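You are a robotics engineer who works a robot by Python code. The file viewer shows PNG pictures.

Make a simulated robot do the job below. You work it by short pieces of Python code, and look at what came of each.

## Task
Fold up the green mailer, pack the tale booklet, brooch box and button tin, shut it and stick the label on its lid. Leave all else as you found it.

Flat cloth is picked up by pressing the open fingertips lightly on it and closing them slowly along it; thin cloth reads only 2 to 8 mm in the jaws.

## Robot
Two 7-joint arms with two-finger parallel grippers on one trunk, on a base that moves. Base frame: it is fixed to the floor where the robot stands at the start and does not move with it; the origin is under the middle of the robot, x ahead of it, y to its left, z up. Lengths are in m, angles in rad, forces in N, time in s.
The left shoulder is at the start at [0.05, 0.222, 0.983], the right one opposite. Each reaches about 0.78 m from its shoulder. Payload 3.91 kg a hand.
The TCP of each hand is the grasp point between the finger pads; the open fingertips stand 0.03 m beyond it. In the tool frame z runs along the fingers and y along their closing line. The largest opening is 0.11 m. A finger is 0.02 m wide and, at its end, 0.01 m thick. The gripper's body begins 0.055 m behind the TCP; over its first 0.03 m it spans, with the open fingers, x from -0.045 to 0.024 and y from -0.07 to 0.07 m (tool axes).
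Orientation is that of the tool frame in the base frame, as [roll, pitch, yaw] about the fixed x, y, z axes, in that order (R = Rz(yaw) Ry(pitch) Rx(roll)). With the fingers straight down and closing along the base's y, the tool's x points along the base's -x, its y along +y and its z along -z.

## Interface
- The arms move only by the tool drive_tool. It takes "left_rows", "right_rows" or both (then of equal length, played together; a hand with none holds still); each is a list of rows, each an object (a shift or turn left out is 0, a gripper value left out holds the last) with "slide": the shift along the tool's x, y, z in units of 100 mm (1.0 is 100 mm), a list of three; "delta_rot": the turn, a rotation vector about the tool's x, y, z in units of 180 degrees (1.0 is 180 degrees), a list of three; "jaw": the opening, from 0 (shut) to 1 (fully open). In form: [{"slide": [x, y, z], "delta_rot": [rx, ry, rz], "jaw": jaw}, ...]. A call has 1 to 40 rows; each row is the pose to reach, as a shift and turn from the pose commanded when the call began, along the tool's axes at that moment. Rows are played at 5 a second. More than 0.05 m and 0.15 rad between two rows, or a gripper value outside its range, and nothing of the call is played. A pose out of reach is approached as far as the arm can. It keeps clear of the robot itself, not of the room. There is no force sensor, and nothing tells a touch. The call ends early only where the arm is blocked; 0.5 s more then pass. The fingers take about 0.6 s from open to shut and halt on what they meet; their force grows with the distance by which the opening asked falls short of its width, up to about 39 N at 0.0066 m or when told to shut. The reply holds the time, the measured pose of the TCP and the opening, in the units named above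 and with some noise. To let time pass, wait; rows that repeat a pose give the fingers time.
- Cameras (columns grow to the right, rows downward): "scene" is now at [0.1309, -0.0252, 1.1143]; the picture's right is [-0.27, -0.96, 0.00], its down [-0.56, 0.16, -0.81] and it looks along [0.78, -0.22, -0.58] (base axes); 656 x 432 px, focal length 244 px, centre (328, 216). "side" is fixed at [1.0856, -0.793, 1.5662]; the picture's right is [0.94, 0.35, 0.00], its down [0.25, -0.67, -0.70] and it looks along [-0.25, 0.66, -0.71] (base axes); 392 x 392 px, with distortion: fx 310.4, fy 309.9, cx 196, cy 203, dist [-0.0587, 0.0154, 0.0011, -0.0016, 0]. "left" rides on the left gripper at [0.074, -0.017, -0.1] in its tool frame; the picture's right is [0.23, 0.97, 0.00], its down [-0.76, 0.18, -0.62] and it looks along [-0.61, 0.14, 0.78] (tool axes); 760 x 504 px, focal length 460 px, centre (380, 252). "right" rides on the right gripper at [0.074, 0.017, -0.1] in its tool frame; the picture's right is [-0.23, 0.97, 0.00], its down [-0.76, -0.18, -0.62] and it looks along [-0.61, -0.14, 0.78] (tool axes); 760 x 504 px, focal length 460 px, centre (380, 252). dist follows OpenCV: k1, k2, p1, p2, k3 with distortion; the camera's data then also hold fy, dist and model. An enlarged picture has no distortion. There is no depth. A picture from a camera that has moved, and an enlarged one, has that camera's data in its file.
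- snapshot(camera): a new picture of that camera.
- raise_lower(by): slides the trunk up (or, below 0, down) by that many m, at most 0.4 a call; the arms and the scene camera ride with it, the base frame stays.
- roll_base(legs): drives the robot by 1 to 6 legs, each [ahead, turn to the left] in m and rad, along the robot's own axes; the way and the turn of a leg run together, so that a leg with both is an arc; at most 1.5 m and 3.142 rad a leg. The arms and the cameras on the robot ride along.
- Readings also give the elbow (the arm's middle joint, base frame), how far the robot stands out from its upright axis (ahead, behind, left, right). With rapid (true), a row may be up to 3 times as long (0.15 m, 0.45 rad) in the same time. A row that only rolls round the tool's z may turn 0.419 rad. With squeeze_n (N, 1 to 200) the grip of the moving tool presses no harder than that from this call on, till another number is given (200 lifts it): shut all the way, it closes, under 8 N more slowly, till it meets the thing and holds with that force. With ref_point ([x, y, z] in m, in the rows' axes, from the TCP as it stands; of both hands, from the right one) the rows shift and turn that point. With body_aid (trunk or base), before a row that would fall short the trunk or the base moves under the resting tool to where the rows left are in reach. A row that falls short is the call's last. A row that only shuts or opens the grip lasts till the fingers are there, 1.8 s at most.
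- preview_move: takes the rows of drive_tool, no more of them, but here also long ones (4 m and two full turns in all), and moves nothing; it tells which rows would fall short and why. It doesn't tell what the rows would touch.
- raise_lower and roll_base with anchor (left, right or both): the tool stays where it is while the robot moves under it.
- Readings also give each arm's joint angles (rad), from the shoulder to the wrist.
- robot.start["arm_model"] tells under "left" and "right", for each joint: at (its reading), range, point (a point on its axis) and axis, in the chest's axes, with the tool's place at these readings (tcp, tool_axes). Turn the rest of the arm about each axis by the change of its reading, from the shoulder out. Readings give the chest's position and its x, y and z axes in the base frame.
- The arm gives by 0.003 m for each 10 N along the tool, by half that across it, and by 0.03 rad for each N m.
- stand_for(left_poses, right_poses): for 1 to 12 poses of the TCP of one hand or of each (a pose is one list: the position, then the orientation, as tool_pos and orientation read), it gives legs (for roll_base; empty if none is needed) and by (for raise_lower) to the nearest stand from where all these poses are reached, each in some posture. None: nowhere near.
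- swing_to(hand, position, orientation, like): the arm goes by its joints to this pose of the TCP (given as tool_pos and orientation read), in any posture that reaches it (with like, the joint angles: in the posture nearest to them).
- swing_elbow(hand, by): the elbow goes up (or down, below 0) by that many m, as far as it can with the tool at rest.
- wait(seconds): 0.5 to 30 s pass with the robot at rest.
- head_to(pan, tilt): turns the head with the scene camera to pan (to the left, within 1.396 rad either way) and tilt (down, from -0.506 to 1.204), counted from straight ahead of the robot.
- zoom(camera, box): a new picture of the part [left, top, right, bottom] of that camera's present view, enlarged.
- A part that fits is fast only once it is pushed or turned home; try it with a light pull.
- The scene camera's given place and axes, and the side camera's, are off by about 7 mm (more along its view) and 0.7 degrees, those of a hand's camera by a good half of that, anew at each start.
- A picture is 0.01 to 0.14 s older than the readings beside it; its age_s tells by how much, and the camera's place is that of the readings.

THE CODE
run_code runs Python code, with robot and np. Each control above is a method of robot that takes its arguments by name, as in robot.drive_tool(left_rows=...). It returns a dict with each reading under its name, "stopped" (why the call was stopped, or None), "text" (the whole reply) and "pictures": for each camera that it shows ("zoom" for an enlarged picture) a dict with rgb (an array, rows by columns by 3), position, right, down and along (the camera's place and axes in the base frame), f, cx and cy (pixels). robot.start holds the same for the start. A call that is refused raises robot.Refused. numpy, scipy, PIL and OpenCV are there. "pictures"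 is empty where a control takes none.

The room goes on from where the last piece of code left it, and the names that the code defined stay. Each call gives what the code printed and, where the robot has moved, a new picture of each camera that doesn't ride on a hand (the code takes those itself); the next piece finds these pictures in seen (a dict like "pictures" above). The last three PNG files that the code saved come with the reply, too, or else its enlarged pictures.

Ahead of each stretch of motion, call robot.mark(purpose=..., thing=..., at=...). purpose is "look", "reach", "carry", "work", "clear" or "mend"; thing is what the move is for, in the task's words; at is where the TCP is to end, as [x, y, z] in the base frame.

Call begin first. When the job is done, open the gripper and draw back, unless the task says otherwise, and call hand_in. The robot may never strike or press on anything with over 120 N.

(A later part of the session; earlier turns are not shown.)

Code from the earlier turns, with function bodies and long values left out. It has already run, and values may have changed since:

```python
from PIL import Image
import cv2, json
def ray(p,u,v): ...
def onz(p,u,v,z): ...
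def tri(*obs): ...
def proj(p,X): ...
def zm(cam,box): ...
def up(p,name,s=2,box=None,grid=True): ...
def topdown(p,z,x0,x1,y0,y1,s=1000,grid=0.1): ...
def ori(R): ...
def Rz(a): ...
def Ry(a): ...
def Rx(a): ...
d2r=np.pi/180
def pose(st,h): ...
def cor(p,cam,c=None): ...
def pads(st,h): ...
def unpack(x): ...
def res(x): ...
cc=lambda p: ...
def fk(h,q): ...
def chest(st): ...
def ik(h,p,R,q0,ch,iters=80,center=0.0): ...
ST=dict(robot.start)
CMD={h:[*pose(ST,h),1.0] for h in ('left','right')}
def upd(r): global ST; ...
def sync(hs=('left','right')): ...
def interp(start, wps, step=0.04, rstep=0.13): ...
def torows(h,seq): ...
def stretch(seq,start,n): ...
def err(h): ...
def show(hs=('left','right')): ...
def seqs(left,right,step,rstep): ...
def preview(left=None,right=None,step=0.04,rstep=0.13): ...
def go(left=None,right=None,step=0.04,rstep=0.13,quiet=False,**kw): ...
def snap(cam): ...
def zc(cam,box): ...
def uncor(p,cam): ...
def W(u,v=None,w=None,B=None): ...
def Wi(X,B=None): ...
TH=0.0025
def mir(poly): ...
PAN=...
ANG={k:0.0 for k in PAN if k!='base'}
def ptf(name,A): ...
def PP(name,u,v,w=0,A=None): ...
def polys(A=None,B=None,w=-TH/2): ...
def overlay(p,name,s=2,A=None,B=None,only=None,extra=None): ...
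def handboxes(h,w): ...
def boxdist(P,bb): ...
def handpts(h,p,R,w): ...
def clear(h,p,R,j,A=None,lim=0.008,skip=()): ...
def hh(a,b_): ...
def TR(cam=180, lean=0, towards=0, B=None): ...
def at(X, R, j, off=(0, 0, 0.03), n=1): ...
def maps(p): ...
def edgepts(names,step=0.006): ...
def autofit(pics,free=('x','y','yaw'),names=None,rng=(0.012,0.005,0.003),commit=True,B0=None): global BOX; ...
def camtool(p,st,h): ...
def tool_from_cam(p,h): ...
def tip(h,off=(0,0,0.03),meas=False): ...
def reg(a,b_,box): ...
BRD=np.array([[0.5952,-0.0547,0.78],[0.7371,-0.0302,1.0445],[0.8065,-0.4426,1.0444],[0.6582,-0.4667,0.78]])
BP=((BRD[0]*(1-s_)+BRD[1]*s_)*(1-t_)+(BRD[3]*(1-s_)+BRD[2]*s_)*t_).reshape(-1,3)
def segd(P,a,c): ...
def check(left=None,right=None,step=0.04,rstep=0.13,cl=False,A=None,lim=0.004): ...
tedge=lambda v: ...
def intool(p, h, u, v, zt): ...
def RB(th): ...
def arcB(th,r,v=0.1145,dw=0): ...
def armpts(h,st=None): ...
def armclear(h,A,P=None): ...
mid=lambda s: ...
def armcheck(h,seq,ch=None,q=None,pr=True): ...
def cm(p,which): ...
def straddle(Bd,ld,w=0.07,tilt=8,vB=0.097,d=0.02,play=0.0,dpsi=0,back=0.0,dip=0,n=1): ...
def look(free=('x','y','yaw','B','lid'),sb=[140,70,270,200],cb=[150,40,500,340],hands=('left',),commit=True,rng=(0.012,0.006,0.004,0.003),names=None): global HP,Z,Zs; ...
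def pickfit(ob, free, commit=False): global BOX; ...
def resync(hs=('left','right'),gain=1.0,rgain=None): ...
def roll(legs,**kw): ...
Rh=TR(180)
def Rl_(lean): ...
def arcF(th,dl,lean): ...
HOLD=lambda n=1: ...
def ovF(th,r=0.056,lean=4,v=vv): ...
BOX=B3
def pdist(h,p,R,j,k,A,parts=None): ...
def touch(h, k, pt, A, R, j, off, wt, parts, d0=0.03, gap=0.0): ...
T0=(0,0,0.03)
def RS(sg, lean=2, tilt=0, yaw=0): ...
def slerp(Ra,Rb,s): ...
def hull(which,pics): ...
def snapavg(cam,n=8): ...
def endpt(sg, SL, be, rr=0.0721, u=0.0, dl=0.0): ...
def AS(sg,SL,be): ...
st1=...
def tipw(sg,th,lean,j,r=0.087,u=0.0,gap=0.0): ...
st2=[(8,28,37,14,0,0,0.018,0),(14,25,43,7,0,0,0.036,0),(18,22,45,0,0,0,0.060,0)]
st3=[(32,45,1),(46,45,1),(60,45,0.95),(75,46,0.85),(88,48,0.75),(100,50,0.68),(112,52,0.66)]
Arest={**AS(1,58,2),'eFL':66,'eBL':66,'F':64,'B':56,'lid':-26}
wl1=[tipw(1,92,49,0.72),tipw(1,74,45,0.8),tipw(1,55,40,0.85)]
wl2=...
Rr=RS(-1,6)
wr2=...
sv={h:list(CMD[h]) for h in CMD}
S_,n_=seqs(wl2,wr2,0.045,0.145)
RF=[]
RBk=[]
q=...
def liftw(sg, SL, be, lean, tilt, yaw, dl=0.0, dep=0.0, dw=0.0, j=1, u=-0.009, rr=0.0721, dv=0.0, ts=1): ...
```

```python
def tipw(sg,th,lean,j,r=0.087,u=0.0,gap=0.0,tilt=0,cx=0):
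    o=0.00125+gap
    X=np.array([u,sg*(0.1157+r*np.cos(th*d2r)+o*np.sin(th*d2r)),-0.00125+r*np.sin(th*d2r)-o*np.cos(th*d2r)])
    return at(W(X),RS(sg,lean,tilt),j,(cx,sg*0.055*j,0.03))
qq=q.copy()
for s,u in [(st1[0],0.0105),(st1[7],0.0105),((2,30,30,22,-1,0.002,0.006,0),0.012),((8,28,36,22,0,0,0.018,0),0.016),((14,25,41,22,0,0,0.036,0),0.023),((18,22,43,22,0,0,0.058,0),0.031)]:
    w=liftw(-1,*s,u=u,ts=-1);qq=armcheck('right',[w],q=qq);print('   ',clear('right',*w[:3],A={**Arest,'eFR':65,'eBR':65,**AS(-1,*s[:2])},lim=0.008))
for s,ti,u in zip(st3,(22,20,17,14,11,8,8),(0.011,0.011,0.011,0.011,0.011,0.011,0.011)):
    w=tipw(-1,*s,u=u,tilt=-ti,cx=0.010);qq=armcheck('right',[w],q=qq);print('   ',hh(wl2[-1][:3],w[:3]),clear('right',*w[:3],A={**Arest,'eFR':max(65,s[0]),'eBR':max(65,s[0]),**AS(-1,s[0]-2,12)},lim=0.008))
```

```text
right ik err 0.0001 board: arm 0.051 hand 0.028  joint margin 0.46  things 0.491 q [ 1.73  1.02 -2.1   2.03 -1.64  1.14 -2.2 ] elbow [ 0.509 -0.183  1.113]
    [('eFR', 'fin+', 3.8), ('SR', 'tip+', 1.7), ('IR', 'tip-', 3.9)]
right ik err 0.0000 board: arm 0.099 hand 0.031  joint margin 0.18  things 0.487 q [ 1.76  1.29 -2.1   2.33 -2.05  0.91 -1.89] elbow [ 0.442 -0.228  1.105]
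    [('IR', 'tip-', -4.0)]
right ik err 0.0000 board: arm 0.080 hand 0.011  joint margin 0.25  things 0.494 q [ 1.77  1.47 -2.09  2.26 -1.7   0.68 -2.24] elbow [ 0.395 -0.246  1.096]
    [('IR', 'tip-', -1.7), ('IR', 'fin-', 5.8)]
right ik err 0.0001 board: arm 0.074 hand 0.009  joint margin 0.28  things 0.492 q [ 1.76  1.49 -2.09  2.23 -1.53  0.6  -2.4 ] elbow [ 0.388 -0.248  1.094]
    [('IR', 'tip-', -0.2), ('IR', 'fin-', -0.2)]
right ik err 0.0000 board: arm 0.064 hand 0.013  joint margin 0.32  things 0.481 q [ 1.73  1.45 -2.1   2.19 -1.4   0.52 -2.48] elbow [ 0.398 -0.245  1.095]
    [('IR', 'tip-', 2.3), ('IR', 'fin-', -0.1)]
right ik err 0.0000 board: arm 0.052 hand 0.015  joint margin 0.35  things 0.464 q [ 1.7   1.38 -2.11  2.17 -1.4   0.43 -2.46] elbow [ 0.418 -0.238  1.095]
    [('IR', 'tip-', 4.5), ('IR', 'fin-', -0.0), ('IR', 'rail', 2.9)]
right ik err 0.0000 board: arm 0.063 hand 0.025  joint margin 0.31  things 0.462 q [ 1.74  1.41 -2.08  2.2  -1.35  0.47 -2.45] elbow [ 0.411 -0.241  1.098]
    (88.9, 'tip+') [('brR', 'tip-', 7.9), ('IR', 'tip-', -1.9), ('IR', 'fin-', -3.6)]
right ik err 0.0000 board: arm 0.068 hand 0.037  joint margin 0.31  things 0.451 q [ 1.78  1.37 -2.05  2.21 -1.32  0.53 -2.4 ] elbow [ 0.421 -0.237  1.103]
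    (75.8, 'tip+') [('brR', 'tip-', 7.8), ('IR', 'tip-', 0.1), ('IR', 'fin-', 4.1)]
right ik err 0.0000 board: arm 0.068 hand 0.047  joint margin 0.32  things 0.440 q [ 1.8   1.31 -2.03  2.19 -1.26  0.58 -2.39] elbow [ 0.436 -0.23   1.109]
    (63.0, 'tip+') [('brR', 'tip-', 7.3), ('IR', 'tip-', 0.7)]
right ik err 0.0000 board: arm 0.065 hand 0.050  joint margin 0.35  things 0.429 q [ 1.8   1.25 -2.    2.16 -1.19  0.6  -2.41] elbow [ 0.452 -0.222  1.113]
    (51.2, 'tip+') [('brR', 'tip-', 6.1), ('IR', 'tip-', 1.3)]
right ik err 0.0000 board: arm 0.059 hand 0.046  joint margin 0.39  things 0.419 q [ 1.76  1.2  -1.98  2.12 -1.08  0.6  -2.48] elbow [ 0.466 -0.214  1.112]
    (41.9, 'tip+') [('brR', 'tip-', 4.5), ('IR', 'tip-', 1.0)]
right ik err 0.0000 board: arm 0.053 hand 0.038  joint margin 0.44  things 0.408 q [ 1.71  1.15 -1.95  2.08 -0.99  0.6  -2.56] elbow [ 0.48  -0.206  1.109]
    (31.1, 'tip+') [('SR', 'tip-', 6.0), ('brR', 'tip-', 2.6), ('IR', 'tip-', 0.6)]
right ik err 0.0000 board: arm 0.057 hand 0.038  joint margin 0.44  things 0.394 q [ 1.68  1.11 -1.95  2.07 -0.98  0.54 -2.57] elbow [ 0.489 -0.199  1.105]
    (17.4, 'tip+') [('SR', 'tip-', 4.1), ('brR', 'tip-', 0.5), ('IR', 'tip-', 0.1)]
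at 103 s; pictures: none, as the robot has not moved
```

```python
def bclear(h,w):
    Q=(BP-w[0])@w[1];return min((round(float(boxdist(Q,bb).min()),3),k) for k,bb in handboxes(h,w[2]*0.11).items())
qq=q.copy()
stR=[((0,18,3,14,3,0.0045,0,0),0.008),((0,25,4,22,1.5,0.0045,0,0),0.008),((0,31,9,25,-1,0.0042,0,0),0.008),((0,36,16,25,-1,0.0035,0.001,0),0.008),((2,38,22,25,-1,0.002,0.008,0),0.011),((10,32,27,24,0,0,0.025,0),0.018),((16,27,32,22,0,0,0.043,0),0.025),((22,24,36,18,0,0,0.058,0),0.028)]
for s,u in stR:
    w=liftw(-1,*s,u=u,ts=-1);qq=armcheck('right',[w],q=qq,pr=False);print(s[:4],bclear('right',w),qq[3].round(2),Wi(w[0]+w[1]@np.array([0.01,-0.055,0.03])).round(3),clear('right',*w[:3],A={**Arest,'eFR':65,'eBR':65,**AS(-1,*s[:2])},lim=0.008))
for s,ti in zip([(40,38,1),(52,39,1),(64,41,0.95),(77,44,0.85),(89,47,0.75),(99,50,0.7),(108,51,0.68)],(16,13,10,8,7,6,6)):
    w=tipw(-1,*s,u=0.011,tilt=-ti,cx=0.010);qq=armcheck('right',[w],q=qq,pr=False);print(s,bclear('right',w),qq[[3,6]].round(2),hh(wl2[-1][:3],w[:3]),clear('right',*w[:3],A={**Arest,'eFR':max(65,s[0]),'eBR':max(65,s[0]),**AS(-1,s[0]-2,12)},lim=0.004))
Zb_=zc('scene',[440,90,656,290]);im=Zb_['rgb'].copy()
for a in proj(Zb_,np.array(BRD)): cv2.circle(im,(int(a[0]),int(a[1])),4,(255,0,0),1)
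cv2.line(im,*[tuple(int(x) for x in a) for a in proj(Zb_,np.array(BRD)[:2])],(255,0,0),1);Image.fromarray(im).save('a.png')
Zb_=zc('side',[80,120,210,300]);im=Zb_['rgb'].copy()
for a in proj(Zb_,np.array(BRD)): cv2.circle(im,(int(a[0]),int(a[1])),4,(255,0,0),1)
Image.fromarray(im).save('b.png')
```

```text
(0, 18, 3, 14) (0.04, 'rail') 2.26 [-0.011 -0.256  0.014] [('eFR', 'tip+', -1.1), ('eFR', 'fin+', 1.5), ('IR', 'tip-', -4.9)]
(0, 25, 4, 22) (0.043, 'rail') 2.36 [-0.011 -0.252  0.019] [('eFR', 'tip+', 3.3), ('eFR', 'fin+', 4.5), ('IR', 'tip-', -4.6)]
(0, 31, 9, 25) (0.042, 'rail') 2.39 [-0.01  -0.248  0.024] [('IR', 'tip-', -4.2)]
(0, 36, 16, 25) (0.035, 'rail') 2.38 [-0.01  -0.244  0.029] [('IR', 'tip-', -3.1), ('IR', 'fin-', 7.1)]
(2, 38, 22, 25) (0.031, 'rail') 2.35 [-0.007 -0.239  0.03 ] [('IR', 'tip-', -1.8), ('IR', 'fin-', 2.2)]
(10, 32, 27, 24) (0.028, 'rail') 2.31 [-0.    -0.229  0.03 ] [('IR', 'tip-', 0.7), ('IR', 'fin-', -0.2)]
(16, 27, 32, 22) (0.028, 'body') 2.24 [ 0.006 -0.214  0.025] [('IR', 'tip-', 5.5), ('IR', 'fin-', -0.1)]
(22, 24, 36, 18) (0.026, 'body') 2.18 [ 0.009 -0.198  0.026] [('IR', 'tip-', 5.1), ('IR', 'fin-', -0.1), ('IR', 'rail', 7.1)]
(40, 38, 1) (0.038, 'body') [ 2.18 -2.33] (72.2, 'tip+') [('IR', 'tip-', -1.4), ('IR', 'fin-', -2.6)]
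(52, 39, 1) (0.045, 'wrist') [ 2.15 -2.36] (60.6, 'tip+') [('IR', 'tip-', 0.1)]
(64, 41, 0.95) (0.045, 'wrist') [ 2.11 -2.42] (52.2, 'tip+') [('IR', 'tip-', 0.7)]
(77, 44, 0.85) (0.041, 'wrist') [ 2.08 -2.48] (45.8, 'tip+') [('IR', 'tip-', 1.2)]
(89, 47, 0.75) (0.037, 'wrist') [ 2.07 -2.54] (39.3, 'tip+') [('IR', 'tip-', 0.9)]
(99, 50, 0.7) (0.031, 'wrist') [ 2.05 -2.6 ] (31.2, 'tip+') [('brR', 'tip-', 2.8), ('IR', 'tip-', 0.5)]
(108, 51, 0.68) (0.032, 'wrist') [ 2.05 -2.59] (20.6, 'tip+') [('brR', 'tip-', 1.3), ('IR', 'tip-', 0.2)]
at 103 s; pictures: a.png, b.png
```

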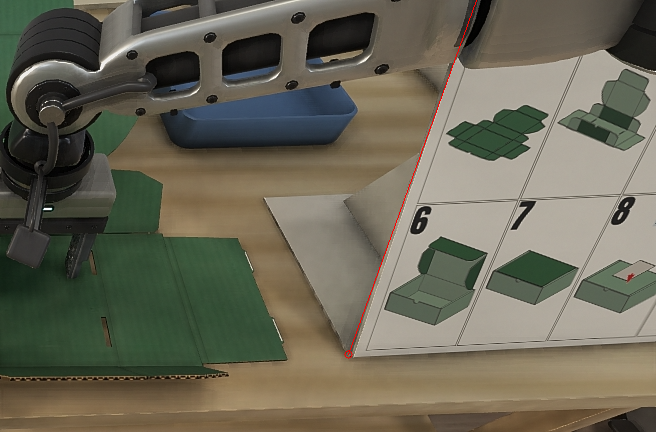

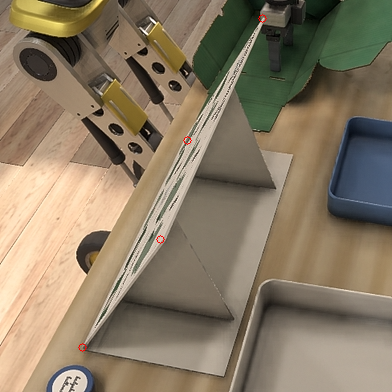

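```python
wr2=[at(W(0.028,-0.045,0.02),Rh,0.7,T0),at(W(-0.01,-0.09,0.072),RS(-1,0,3),0.4,T0),at(W(-0.07,-0.135,0.090),RS(-1,0,7),0.1,T0),at(W(-0.120,-0.158,0.078),RS(-1,0,10),0,T0),at(W(-0.128,-0.163,0.034),RS(-1,0,10),0,T0)]
robot.mark(purpose='clear',thing='green mailer (left side flap)',at=wl1[-1][0].tolist())
go(wl1,None,quiet=True)
Zt=zc('scene',[180,120,380,290]);ANG.update(Arest);overlay(Zt,'a.png',2)
Lt=snap('left');overlay(Lt,'c.png',2)
check(wl2,wr2,step=0.045,rstep=0.145,cl=True,lim=0.006)
```

```text
left ik err 0.0000 board: arm 0.313 hand 0.299  joint margin 0.16  things 0.100 q [ 1.22  0.31 -1.41  1.67  1.24 -1.65  1.32] elbow [0.524 0.584 0.999]
right ik err 0.0002 board: arm 0.095 hand 0.122  joint margin 0.12  things 0.332 q [ 1.78  0.97 -2.07  2.39 -1.56  1.29 -1.78] elbow [ 0.517 -0.174  1.124]
hand-hand (74.2, 'body')
12 rows: every row is in reach
at 104 s; pictures: scene, side, a.png, c.png
```

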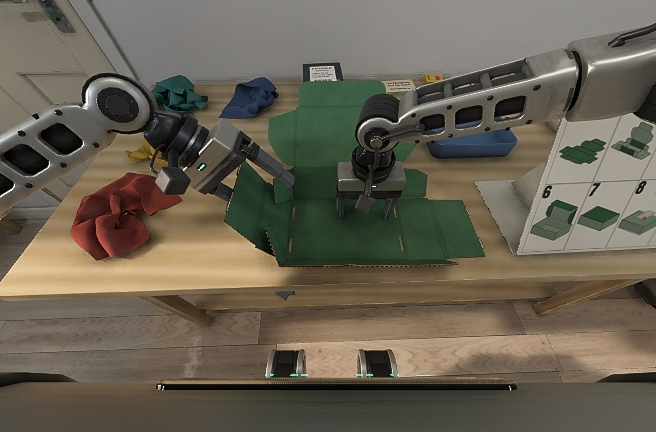

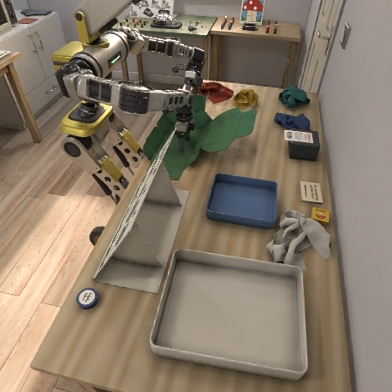

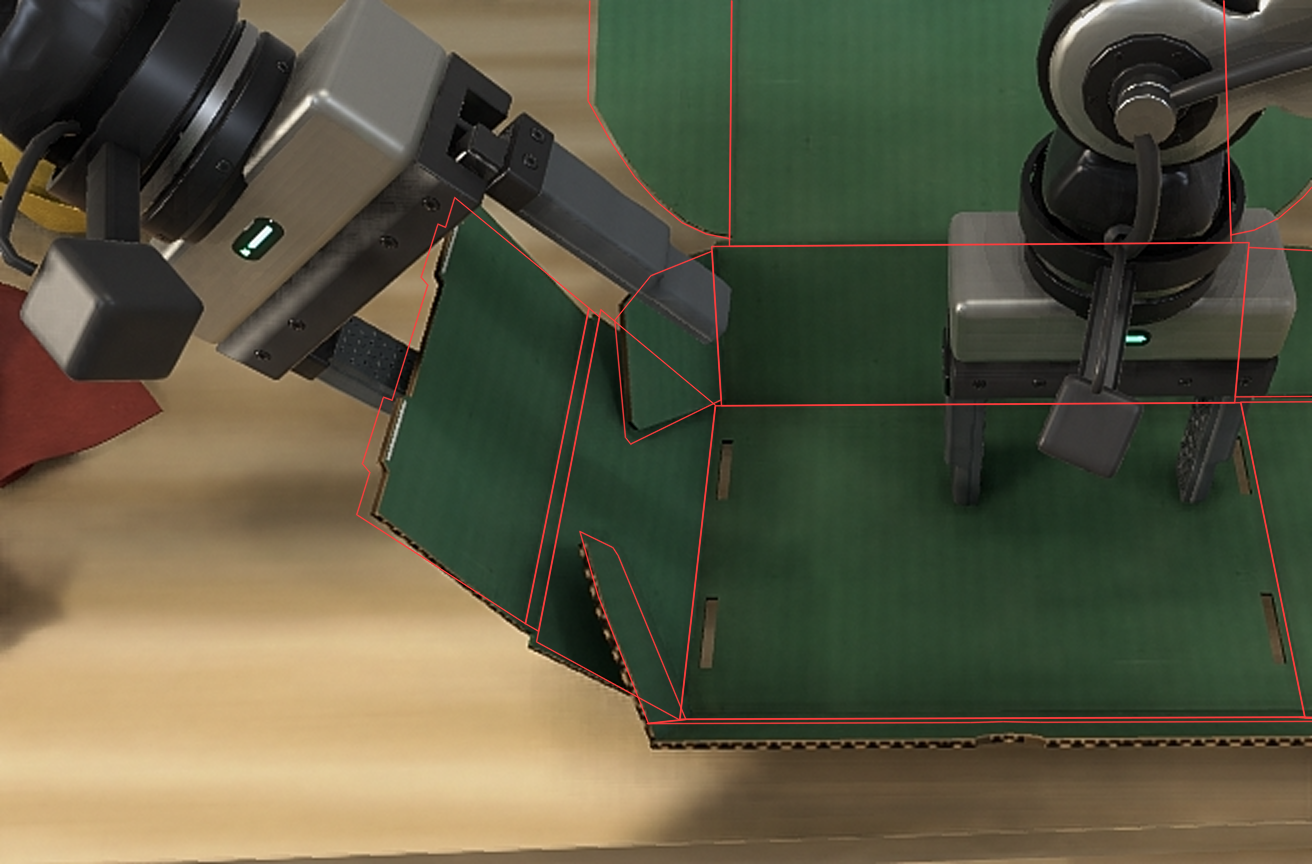

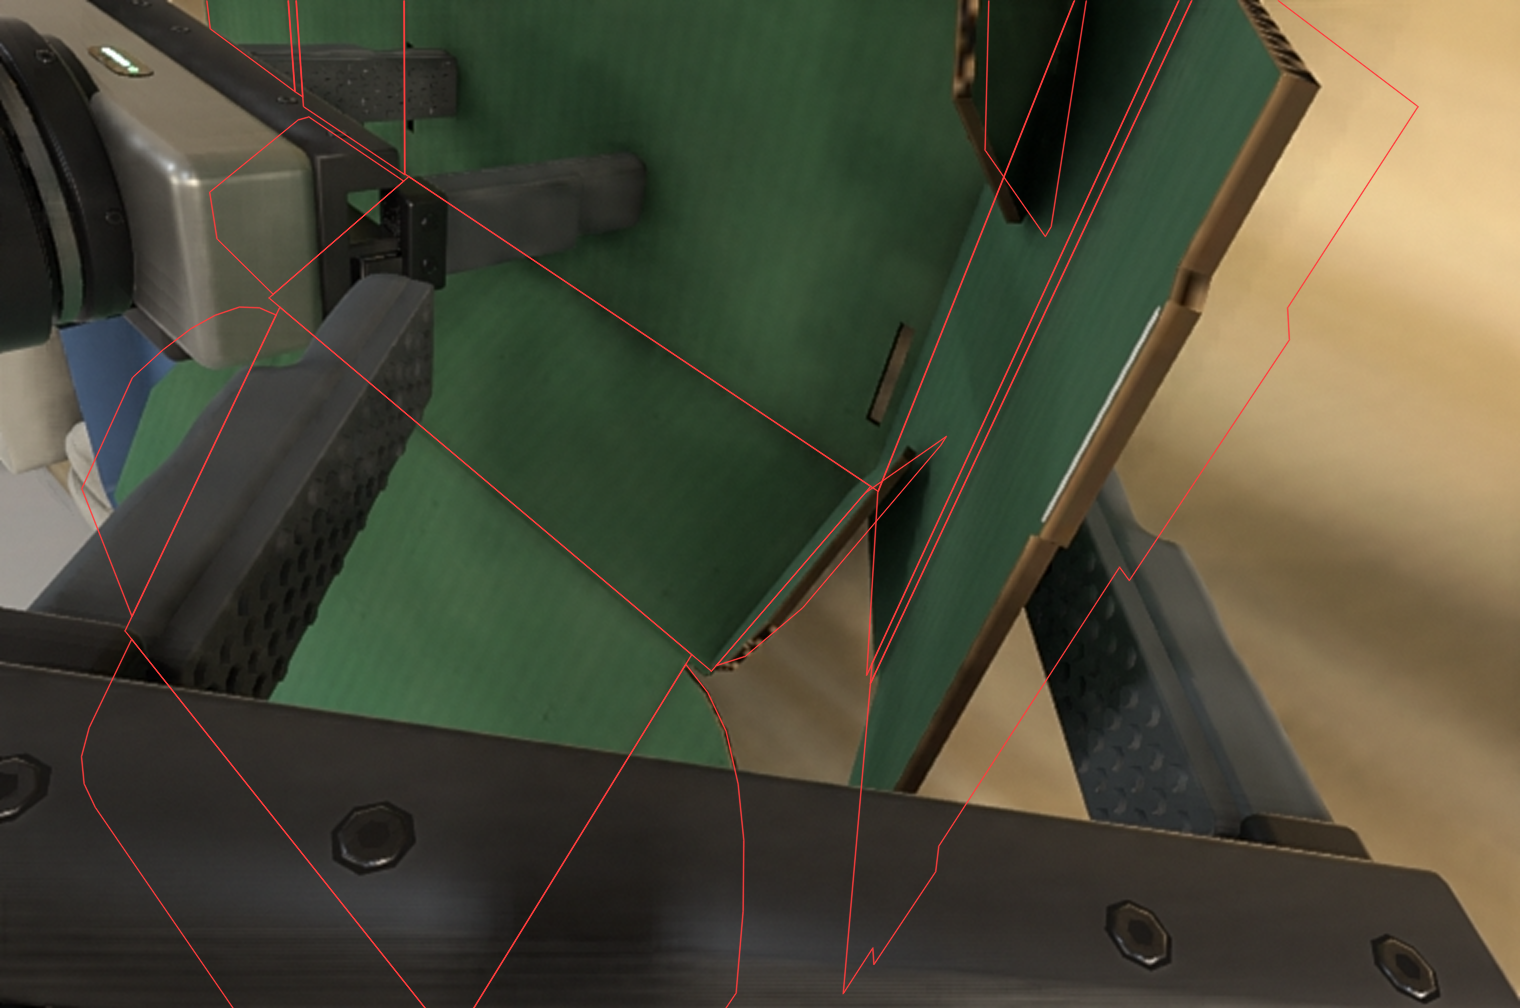

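```python
ANG.update(AS(1,58,7));ANG.update(F=59,B=52)
look(free=('F','B','lid'),hands=('right',),rng=(0.008,0.005,0.003))
wr2[-2]=at(W(-0.128,-0.158,0.076),RS(-1,0,12),0,T0);wr2[-1]=at(W(-0.137,-0.163,0.034),RS(-1,0,12),0,T0)
check(wl2,wr2,step=0.045,rstep=0.145,cl=True,lim=0.006)
```

```text
n [211, 217, 9] med mm 0.75 B [0.619  0.2706 0.1157] deg 6.63 {'F': np.float64(60.2), 'B': np.float64(50.9), 'lid': np.float64(-25.5)}
left ik err 0.0000 board: arm 0.313 hand 0.299  joint margin 0.16  things 0.100 q [ 1.22  0.31 -1.41  1.67  1.24 -1.65  1.32] elbow [0.524 0.584 0.999]
right ik err 0.0002 board: arm 0.095 hand 0.125  joint margin 0.12  things 0.332 q [ 1.77  0.98 -2.08  2.4  -1.53  1.3  -1.78] elbow [ 0.517 -0.174  1.123]
hand-hand (74.4, 'body')
12 rows: every row is in reach
at 104 s; pictures: scene, side, a.png, b.png, c.png
```

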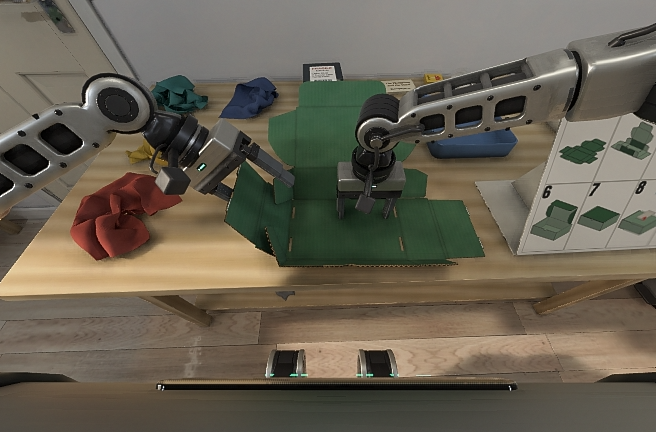

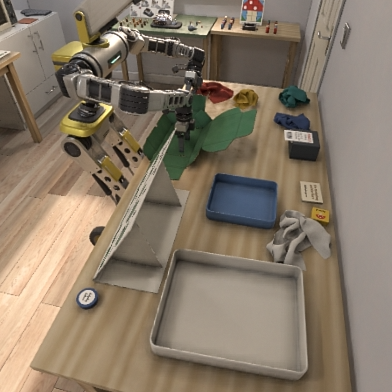

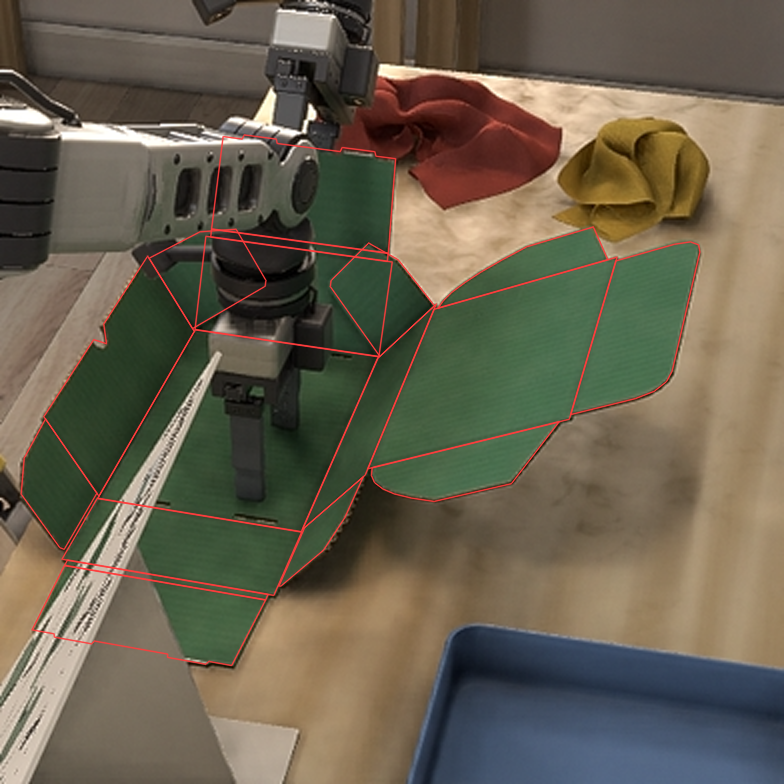

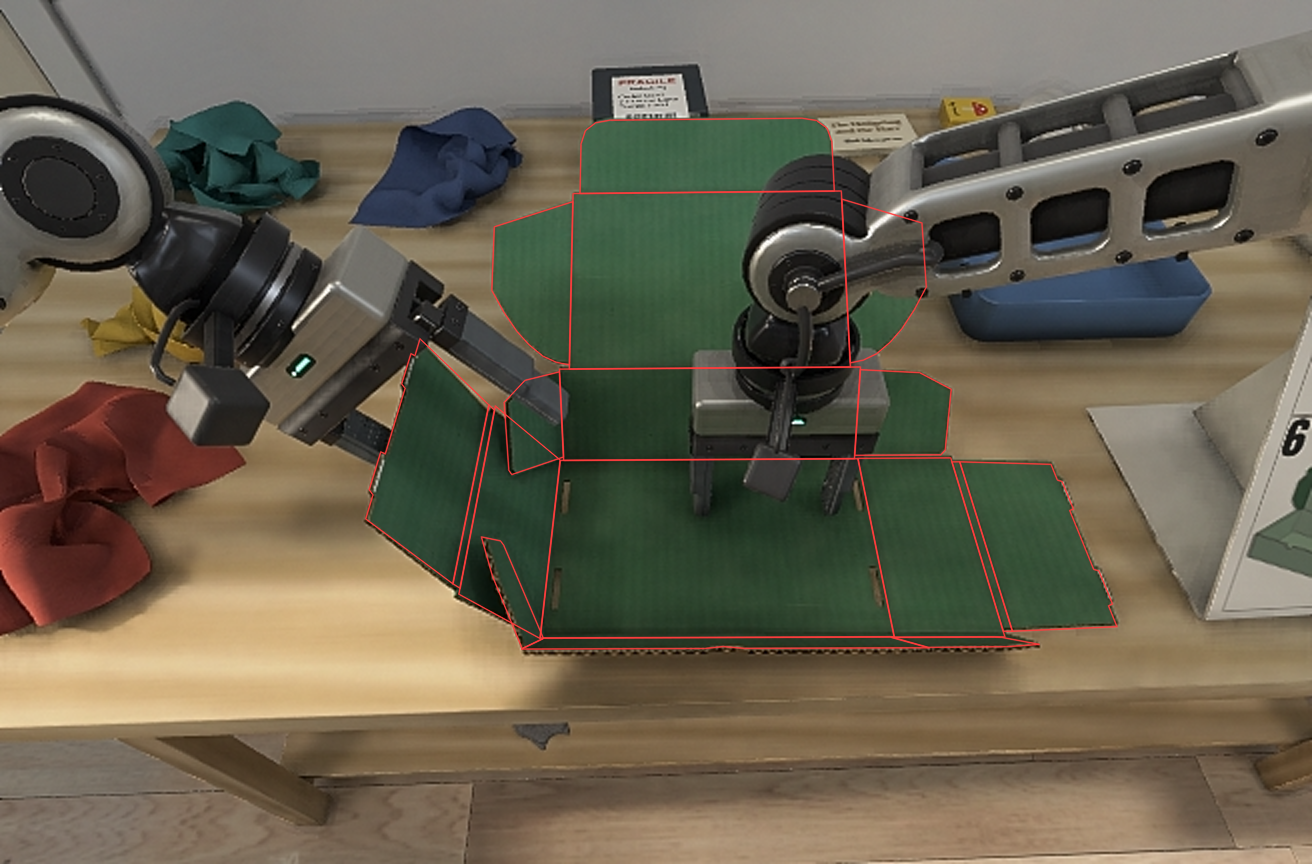

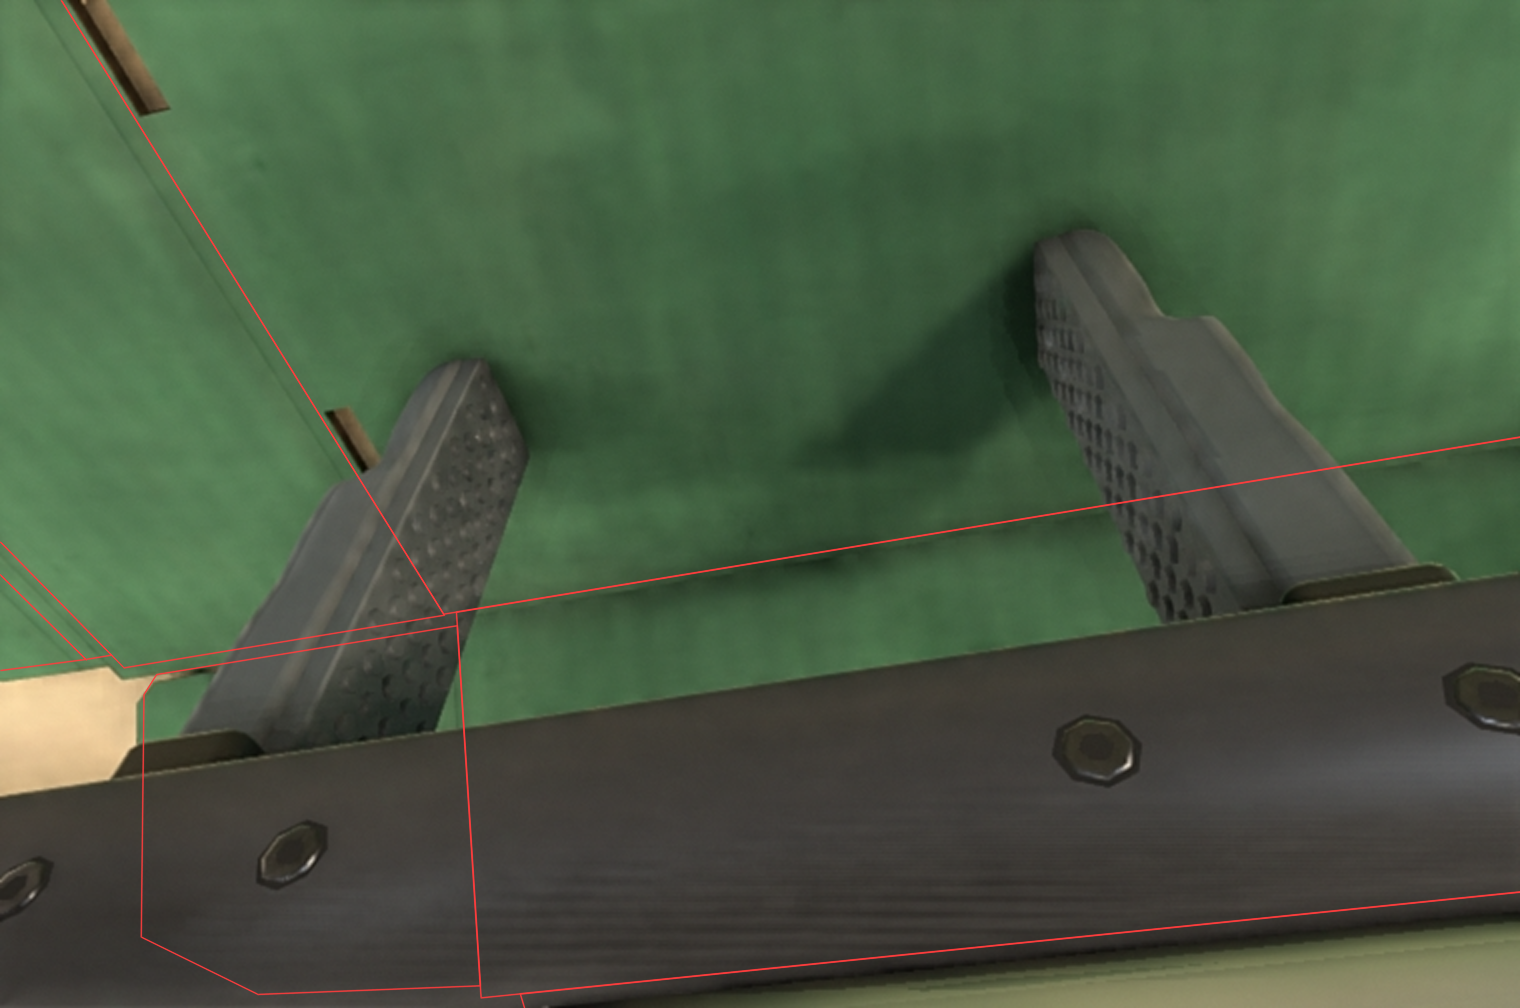

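```python
def com(A=None):
    A={**ANG,**(A or {})};m=0;s=np.zeros(3)
    for k in PAN:
        P=np.array(PAN[k][3]);x,y=P[:,0],P[:,1];cr=x*np.roll(y,-1)-np.roll(x,-1)*y;a=cr.sum()/2
        c=np.array([((x+np.roll(x,-1))*cr).sum(),((y+np.roll(y,-1))*cr).sum()])/(6*a)
        s+=abs(a)*PP(k,c[0],c[1],-TH/2,A);m+=abs(a)
    return s/m,m
print(com(),com(dict(F=0,B=57,lid=-26.5,eFL=0,eBL=0,**AS(1,0,0))),com(dict(F=90,B=90,lid=-26,eFL=90,eBL=90,eFR=90,eBR=90,**AS(1,90,180),**AS(-1,90,180))))
```

```text
(array([ 0.0643, -0.0052,  0.044 ]), np.float64(0.18233438999999999)) (array([0.0585, 0.    , 0.0358]), np.float64(0.18233438999999999)) (array([0.0362, 0.    , 0.0652]), np.float64(0.18233438999999999))
at 104 s; pictures: none, as the robot has not moved
```

```python
wl2p=wl2+[at(W(0.03,0.048,-0.0105),RS(1,0),0.7,T0,2)]
robot.mark(purpose='reach',thing='green mailer (right front ear)',at=wr2[-1][0].tolist())
go(wl2p,wr2,step=0.045,rstep=0.145)
look(free=('F','B','lid'),hands=('left','right'),rng=(0.008,0.005,0.003))
```

```text
left pos [0.6439 0.32   0.8117] err mm [ 0.7 -1.8  9.2] deg [-0.  -0.3 -0.1] w 0.0772 q [ 1.28  0.31 -1.52  1.66  1.28 -1.55  1.34] elbow [0.53  0.588 1.014]
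right pos [0.5089 0.0917 0.846 ] err mm [ 1.  -1.9 -0.3] deg [ 0.1  0.  -0. ] w 0.0 q [ 1.77  0.98 -2.07  2.39 -1.53  1.3  -1.79] elbow [ 0.519 -0.177  1.122]
n [214, 155, 43] med mm 0.76 B [0.619  0.2706 0.1157] deg 6.63 {'F': np.float64(60.2), 'B': np.float64(50.6), 'lid': np.float64(-25.1)}
at 108 s; pictures: scene, side, a.png, b.png, c.png
```

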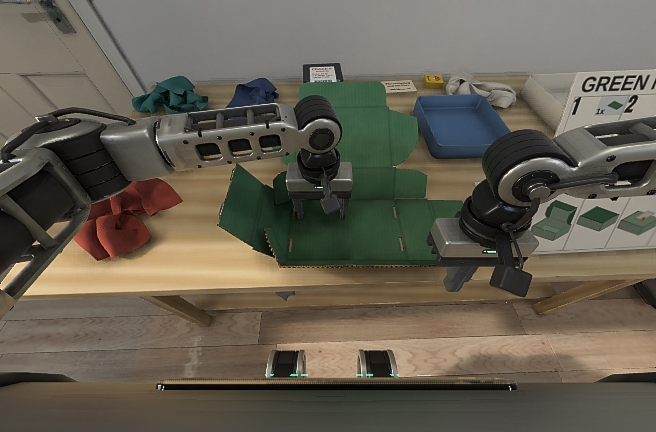

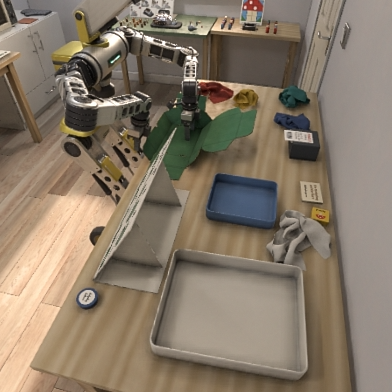

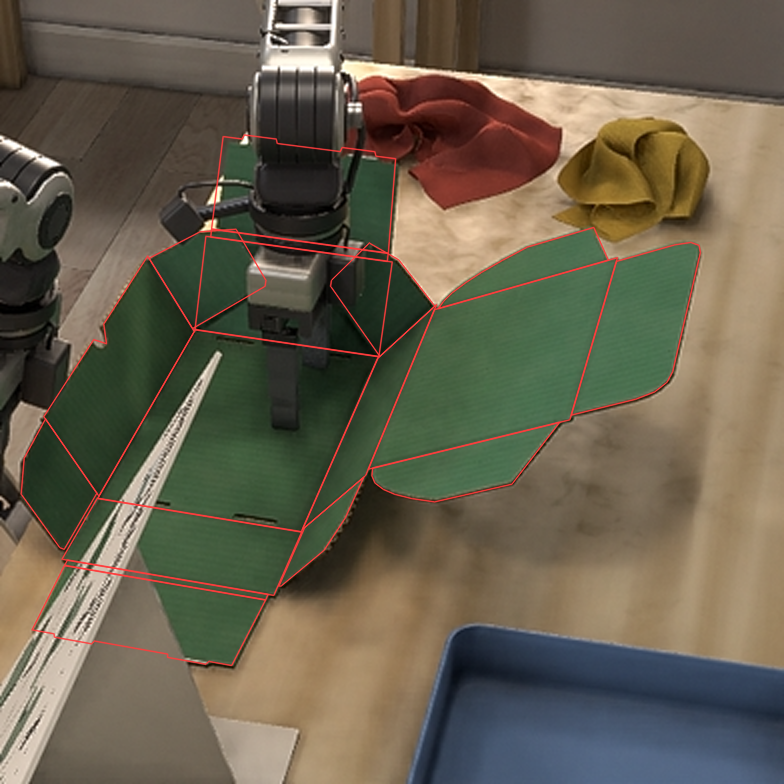

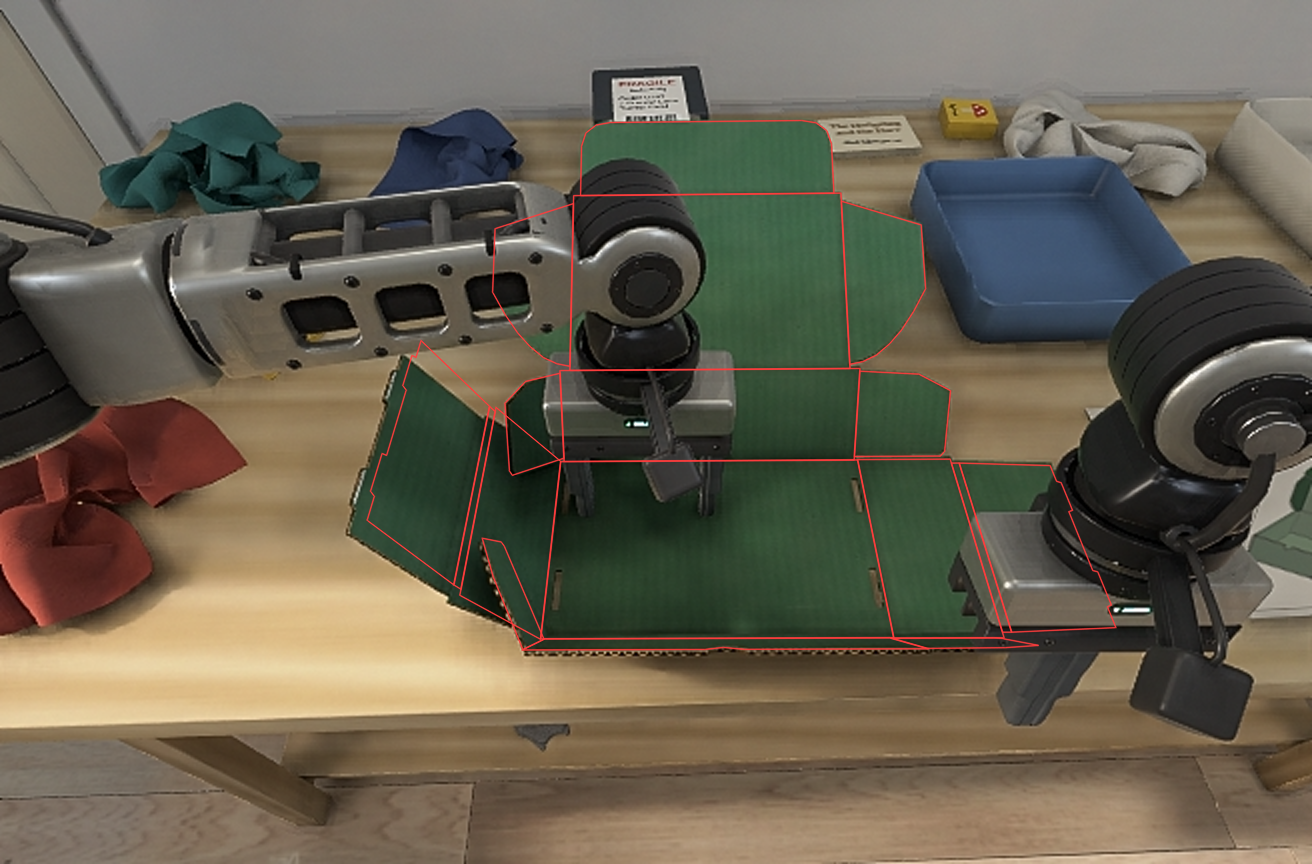

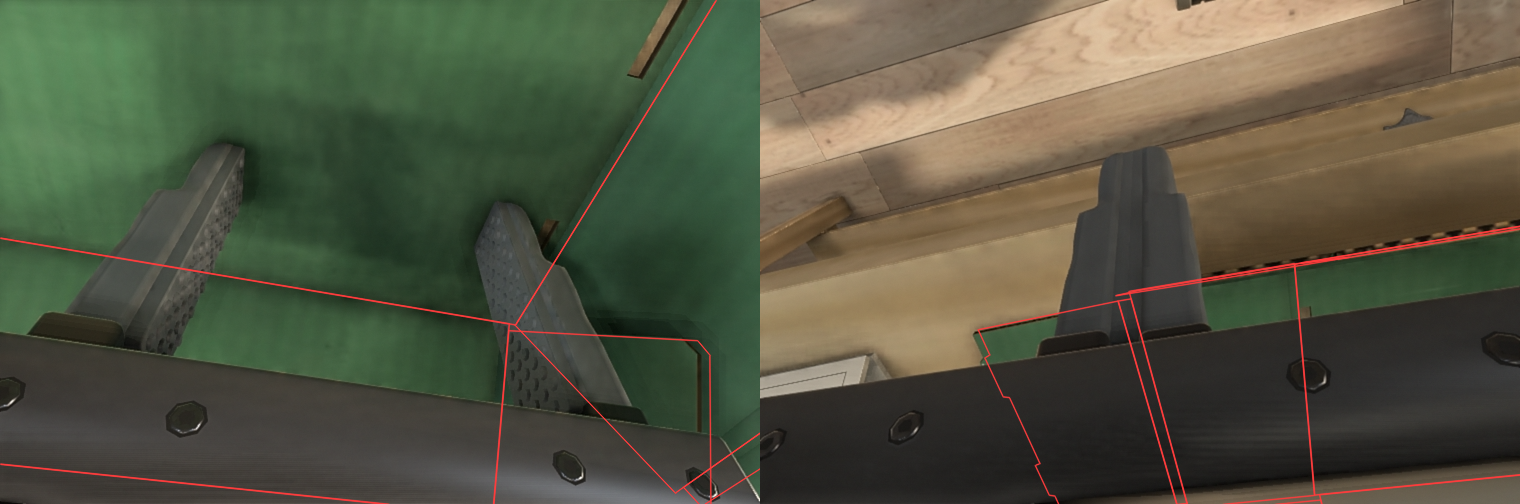

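```python
ANG.update(AS(1,52,4))
RF=[at(W(u,v,0.032),RS(-1,le,ti),0,T0) for u,v,le,ti in [(-0.108,-0.165,0,10),(-0.082,-0.163,1,7),(-0.061,-0.152,2,4),(-0.050,-0.132,3,2),(-0.048,-0.113,4,0),(-0.052,-0.098,4,0),(-0.053,-0.096,4,0)]]
RM=[at(W(-0.035,-0.126,0.036),RS(-1,3,-1),0,T0),at(W(-0.004,-0.158,0.048),RS(-1,2,-3),0,T0),at(W(0.06,-0.168,0.068),RS(-1,0,-7),0,T0),at(W(0.105,-0.171,0.072),RS(-1,0,-10),0,T0),at(W(0.130,-0.172,0.064),RS(-1,0,-10),0,T0),at(W(0.135,-0.172,0.038),RS(-1,0,-10),0,T0)]
RB_=[at(W(u,v,0.039),RS(-1,le,ti),0,T0) for u,v,le,ti in [(0.118,-0.170,0,-9),(0.095,-0.167,0,-7),(0.071,-0.156,1,-4),(0.056,-0.134,2,-2),(0.052,-0.114,3,0),(0.056,-0.098,4,0),(0.057,-0.096,4,0)]]
Cf=(-0.010,-0.055,0.03)
RO=[at(W(0.042,-0.126,0.044),RS(-1,3,0),0,T0),at(W(0.016,-0.165,0.052),RS(-1,3,0),0.1,T0),at(W(0.006,-0.200,0.04),RS(-1,3,0,-2),0.6,T0),at(W(0.012,-0.272,0.018),RS(-1,2.8,0,-3),1,Cf)]
for w in RM: print(clear('right',*w[:3],A={'eFR':65},lim=0.012))
for w in RO: print(clear('right',*w[:3],A={'eFR':65,'eBR':65},lim=0.012))
check(None,RF+RM+RB_+RO)
```

```text
[('eFR', 'tip+', 5.7), ('eFR', 'fin+', 9.8), ('eFR', 'tip-', -2.1), ('eFR', 'fin-', -2.8)]
[]
[]
[]
[]
[('eBR', 'tip+', 5.5), ('eBR', 'fin+', 10.7), ('eBR', 'tip-', 9.2), ('DR', 'fin+', 10.5)]
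[('eBR', 'tip+', 6.9), ('eBR', 'tip-', -1.9), ('eBR', 'fin-', -1.8)]
[('eBR', 'tip+', 9.8)]
[]
[]
right ik err 0.0000 board: arm 0.041 hand 0.023  joint margin 0.19  things 0.381 q [ 1.75  1.05 -2.05  2.04 -1.61  1.2  -2.22] elbow [ 0.503 -0.19   1.118]
hand-hand (24.1, 'rail')
28 rows: every row is in reach
at 108 s; pictures: scene, side
```

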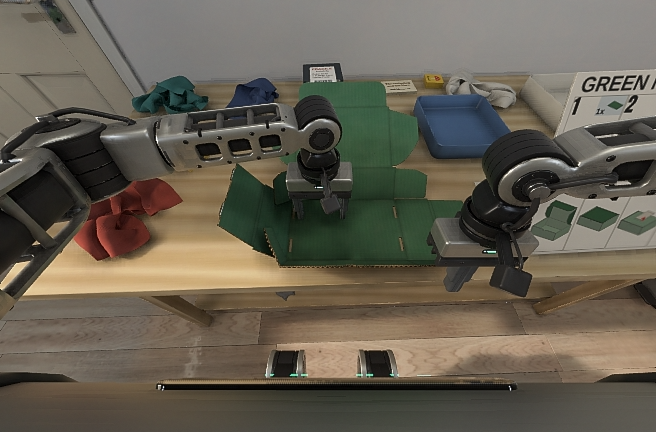

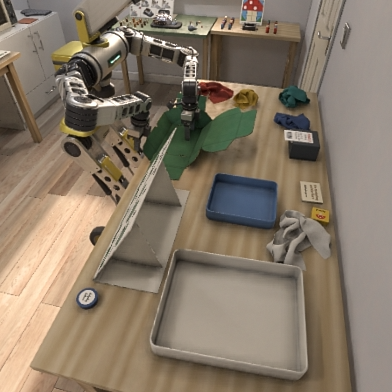

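```python
robot.mark(purpose='work',thing='green mailer (right front ear)',at=RF[-1][0].tolist())
go(None,RF+RM)
ANG.update(eFR=65)
look(free=('F','B','lid'),hands=('right',),rng=(0.012,0.008,0.005,0.003))
```

```text
right pos [0.7661 0.1181 0.852 ] err mm [-1.7  3.3  1.5] deg [ 0.1 -0.2 -0. ] w 0.0 q [ 1.71  0.7  -1.96  1.62 -1.62  1.16 -2.2 ] elbow [ 0.572 -0.11   1.122]
n [196, 157, 24] med mm 0.85 B [0.619  0.2706 0.1157] deg 6.63 {'F': np.float64(68.0), 'B': np.float64(49.8), 'lid': np.float64(-24.1)}
at 112 s; pictures: scene, side, a.png, b.png, c.png
```

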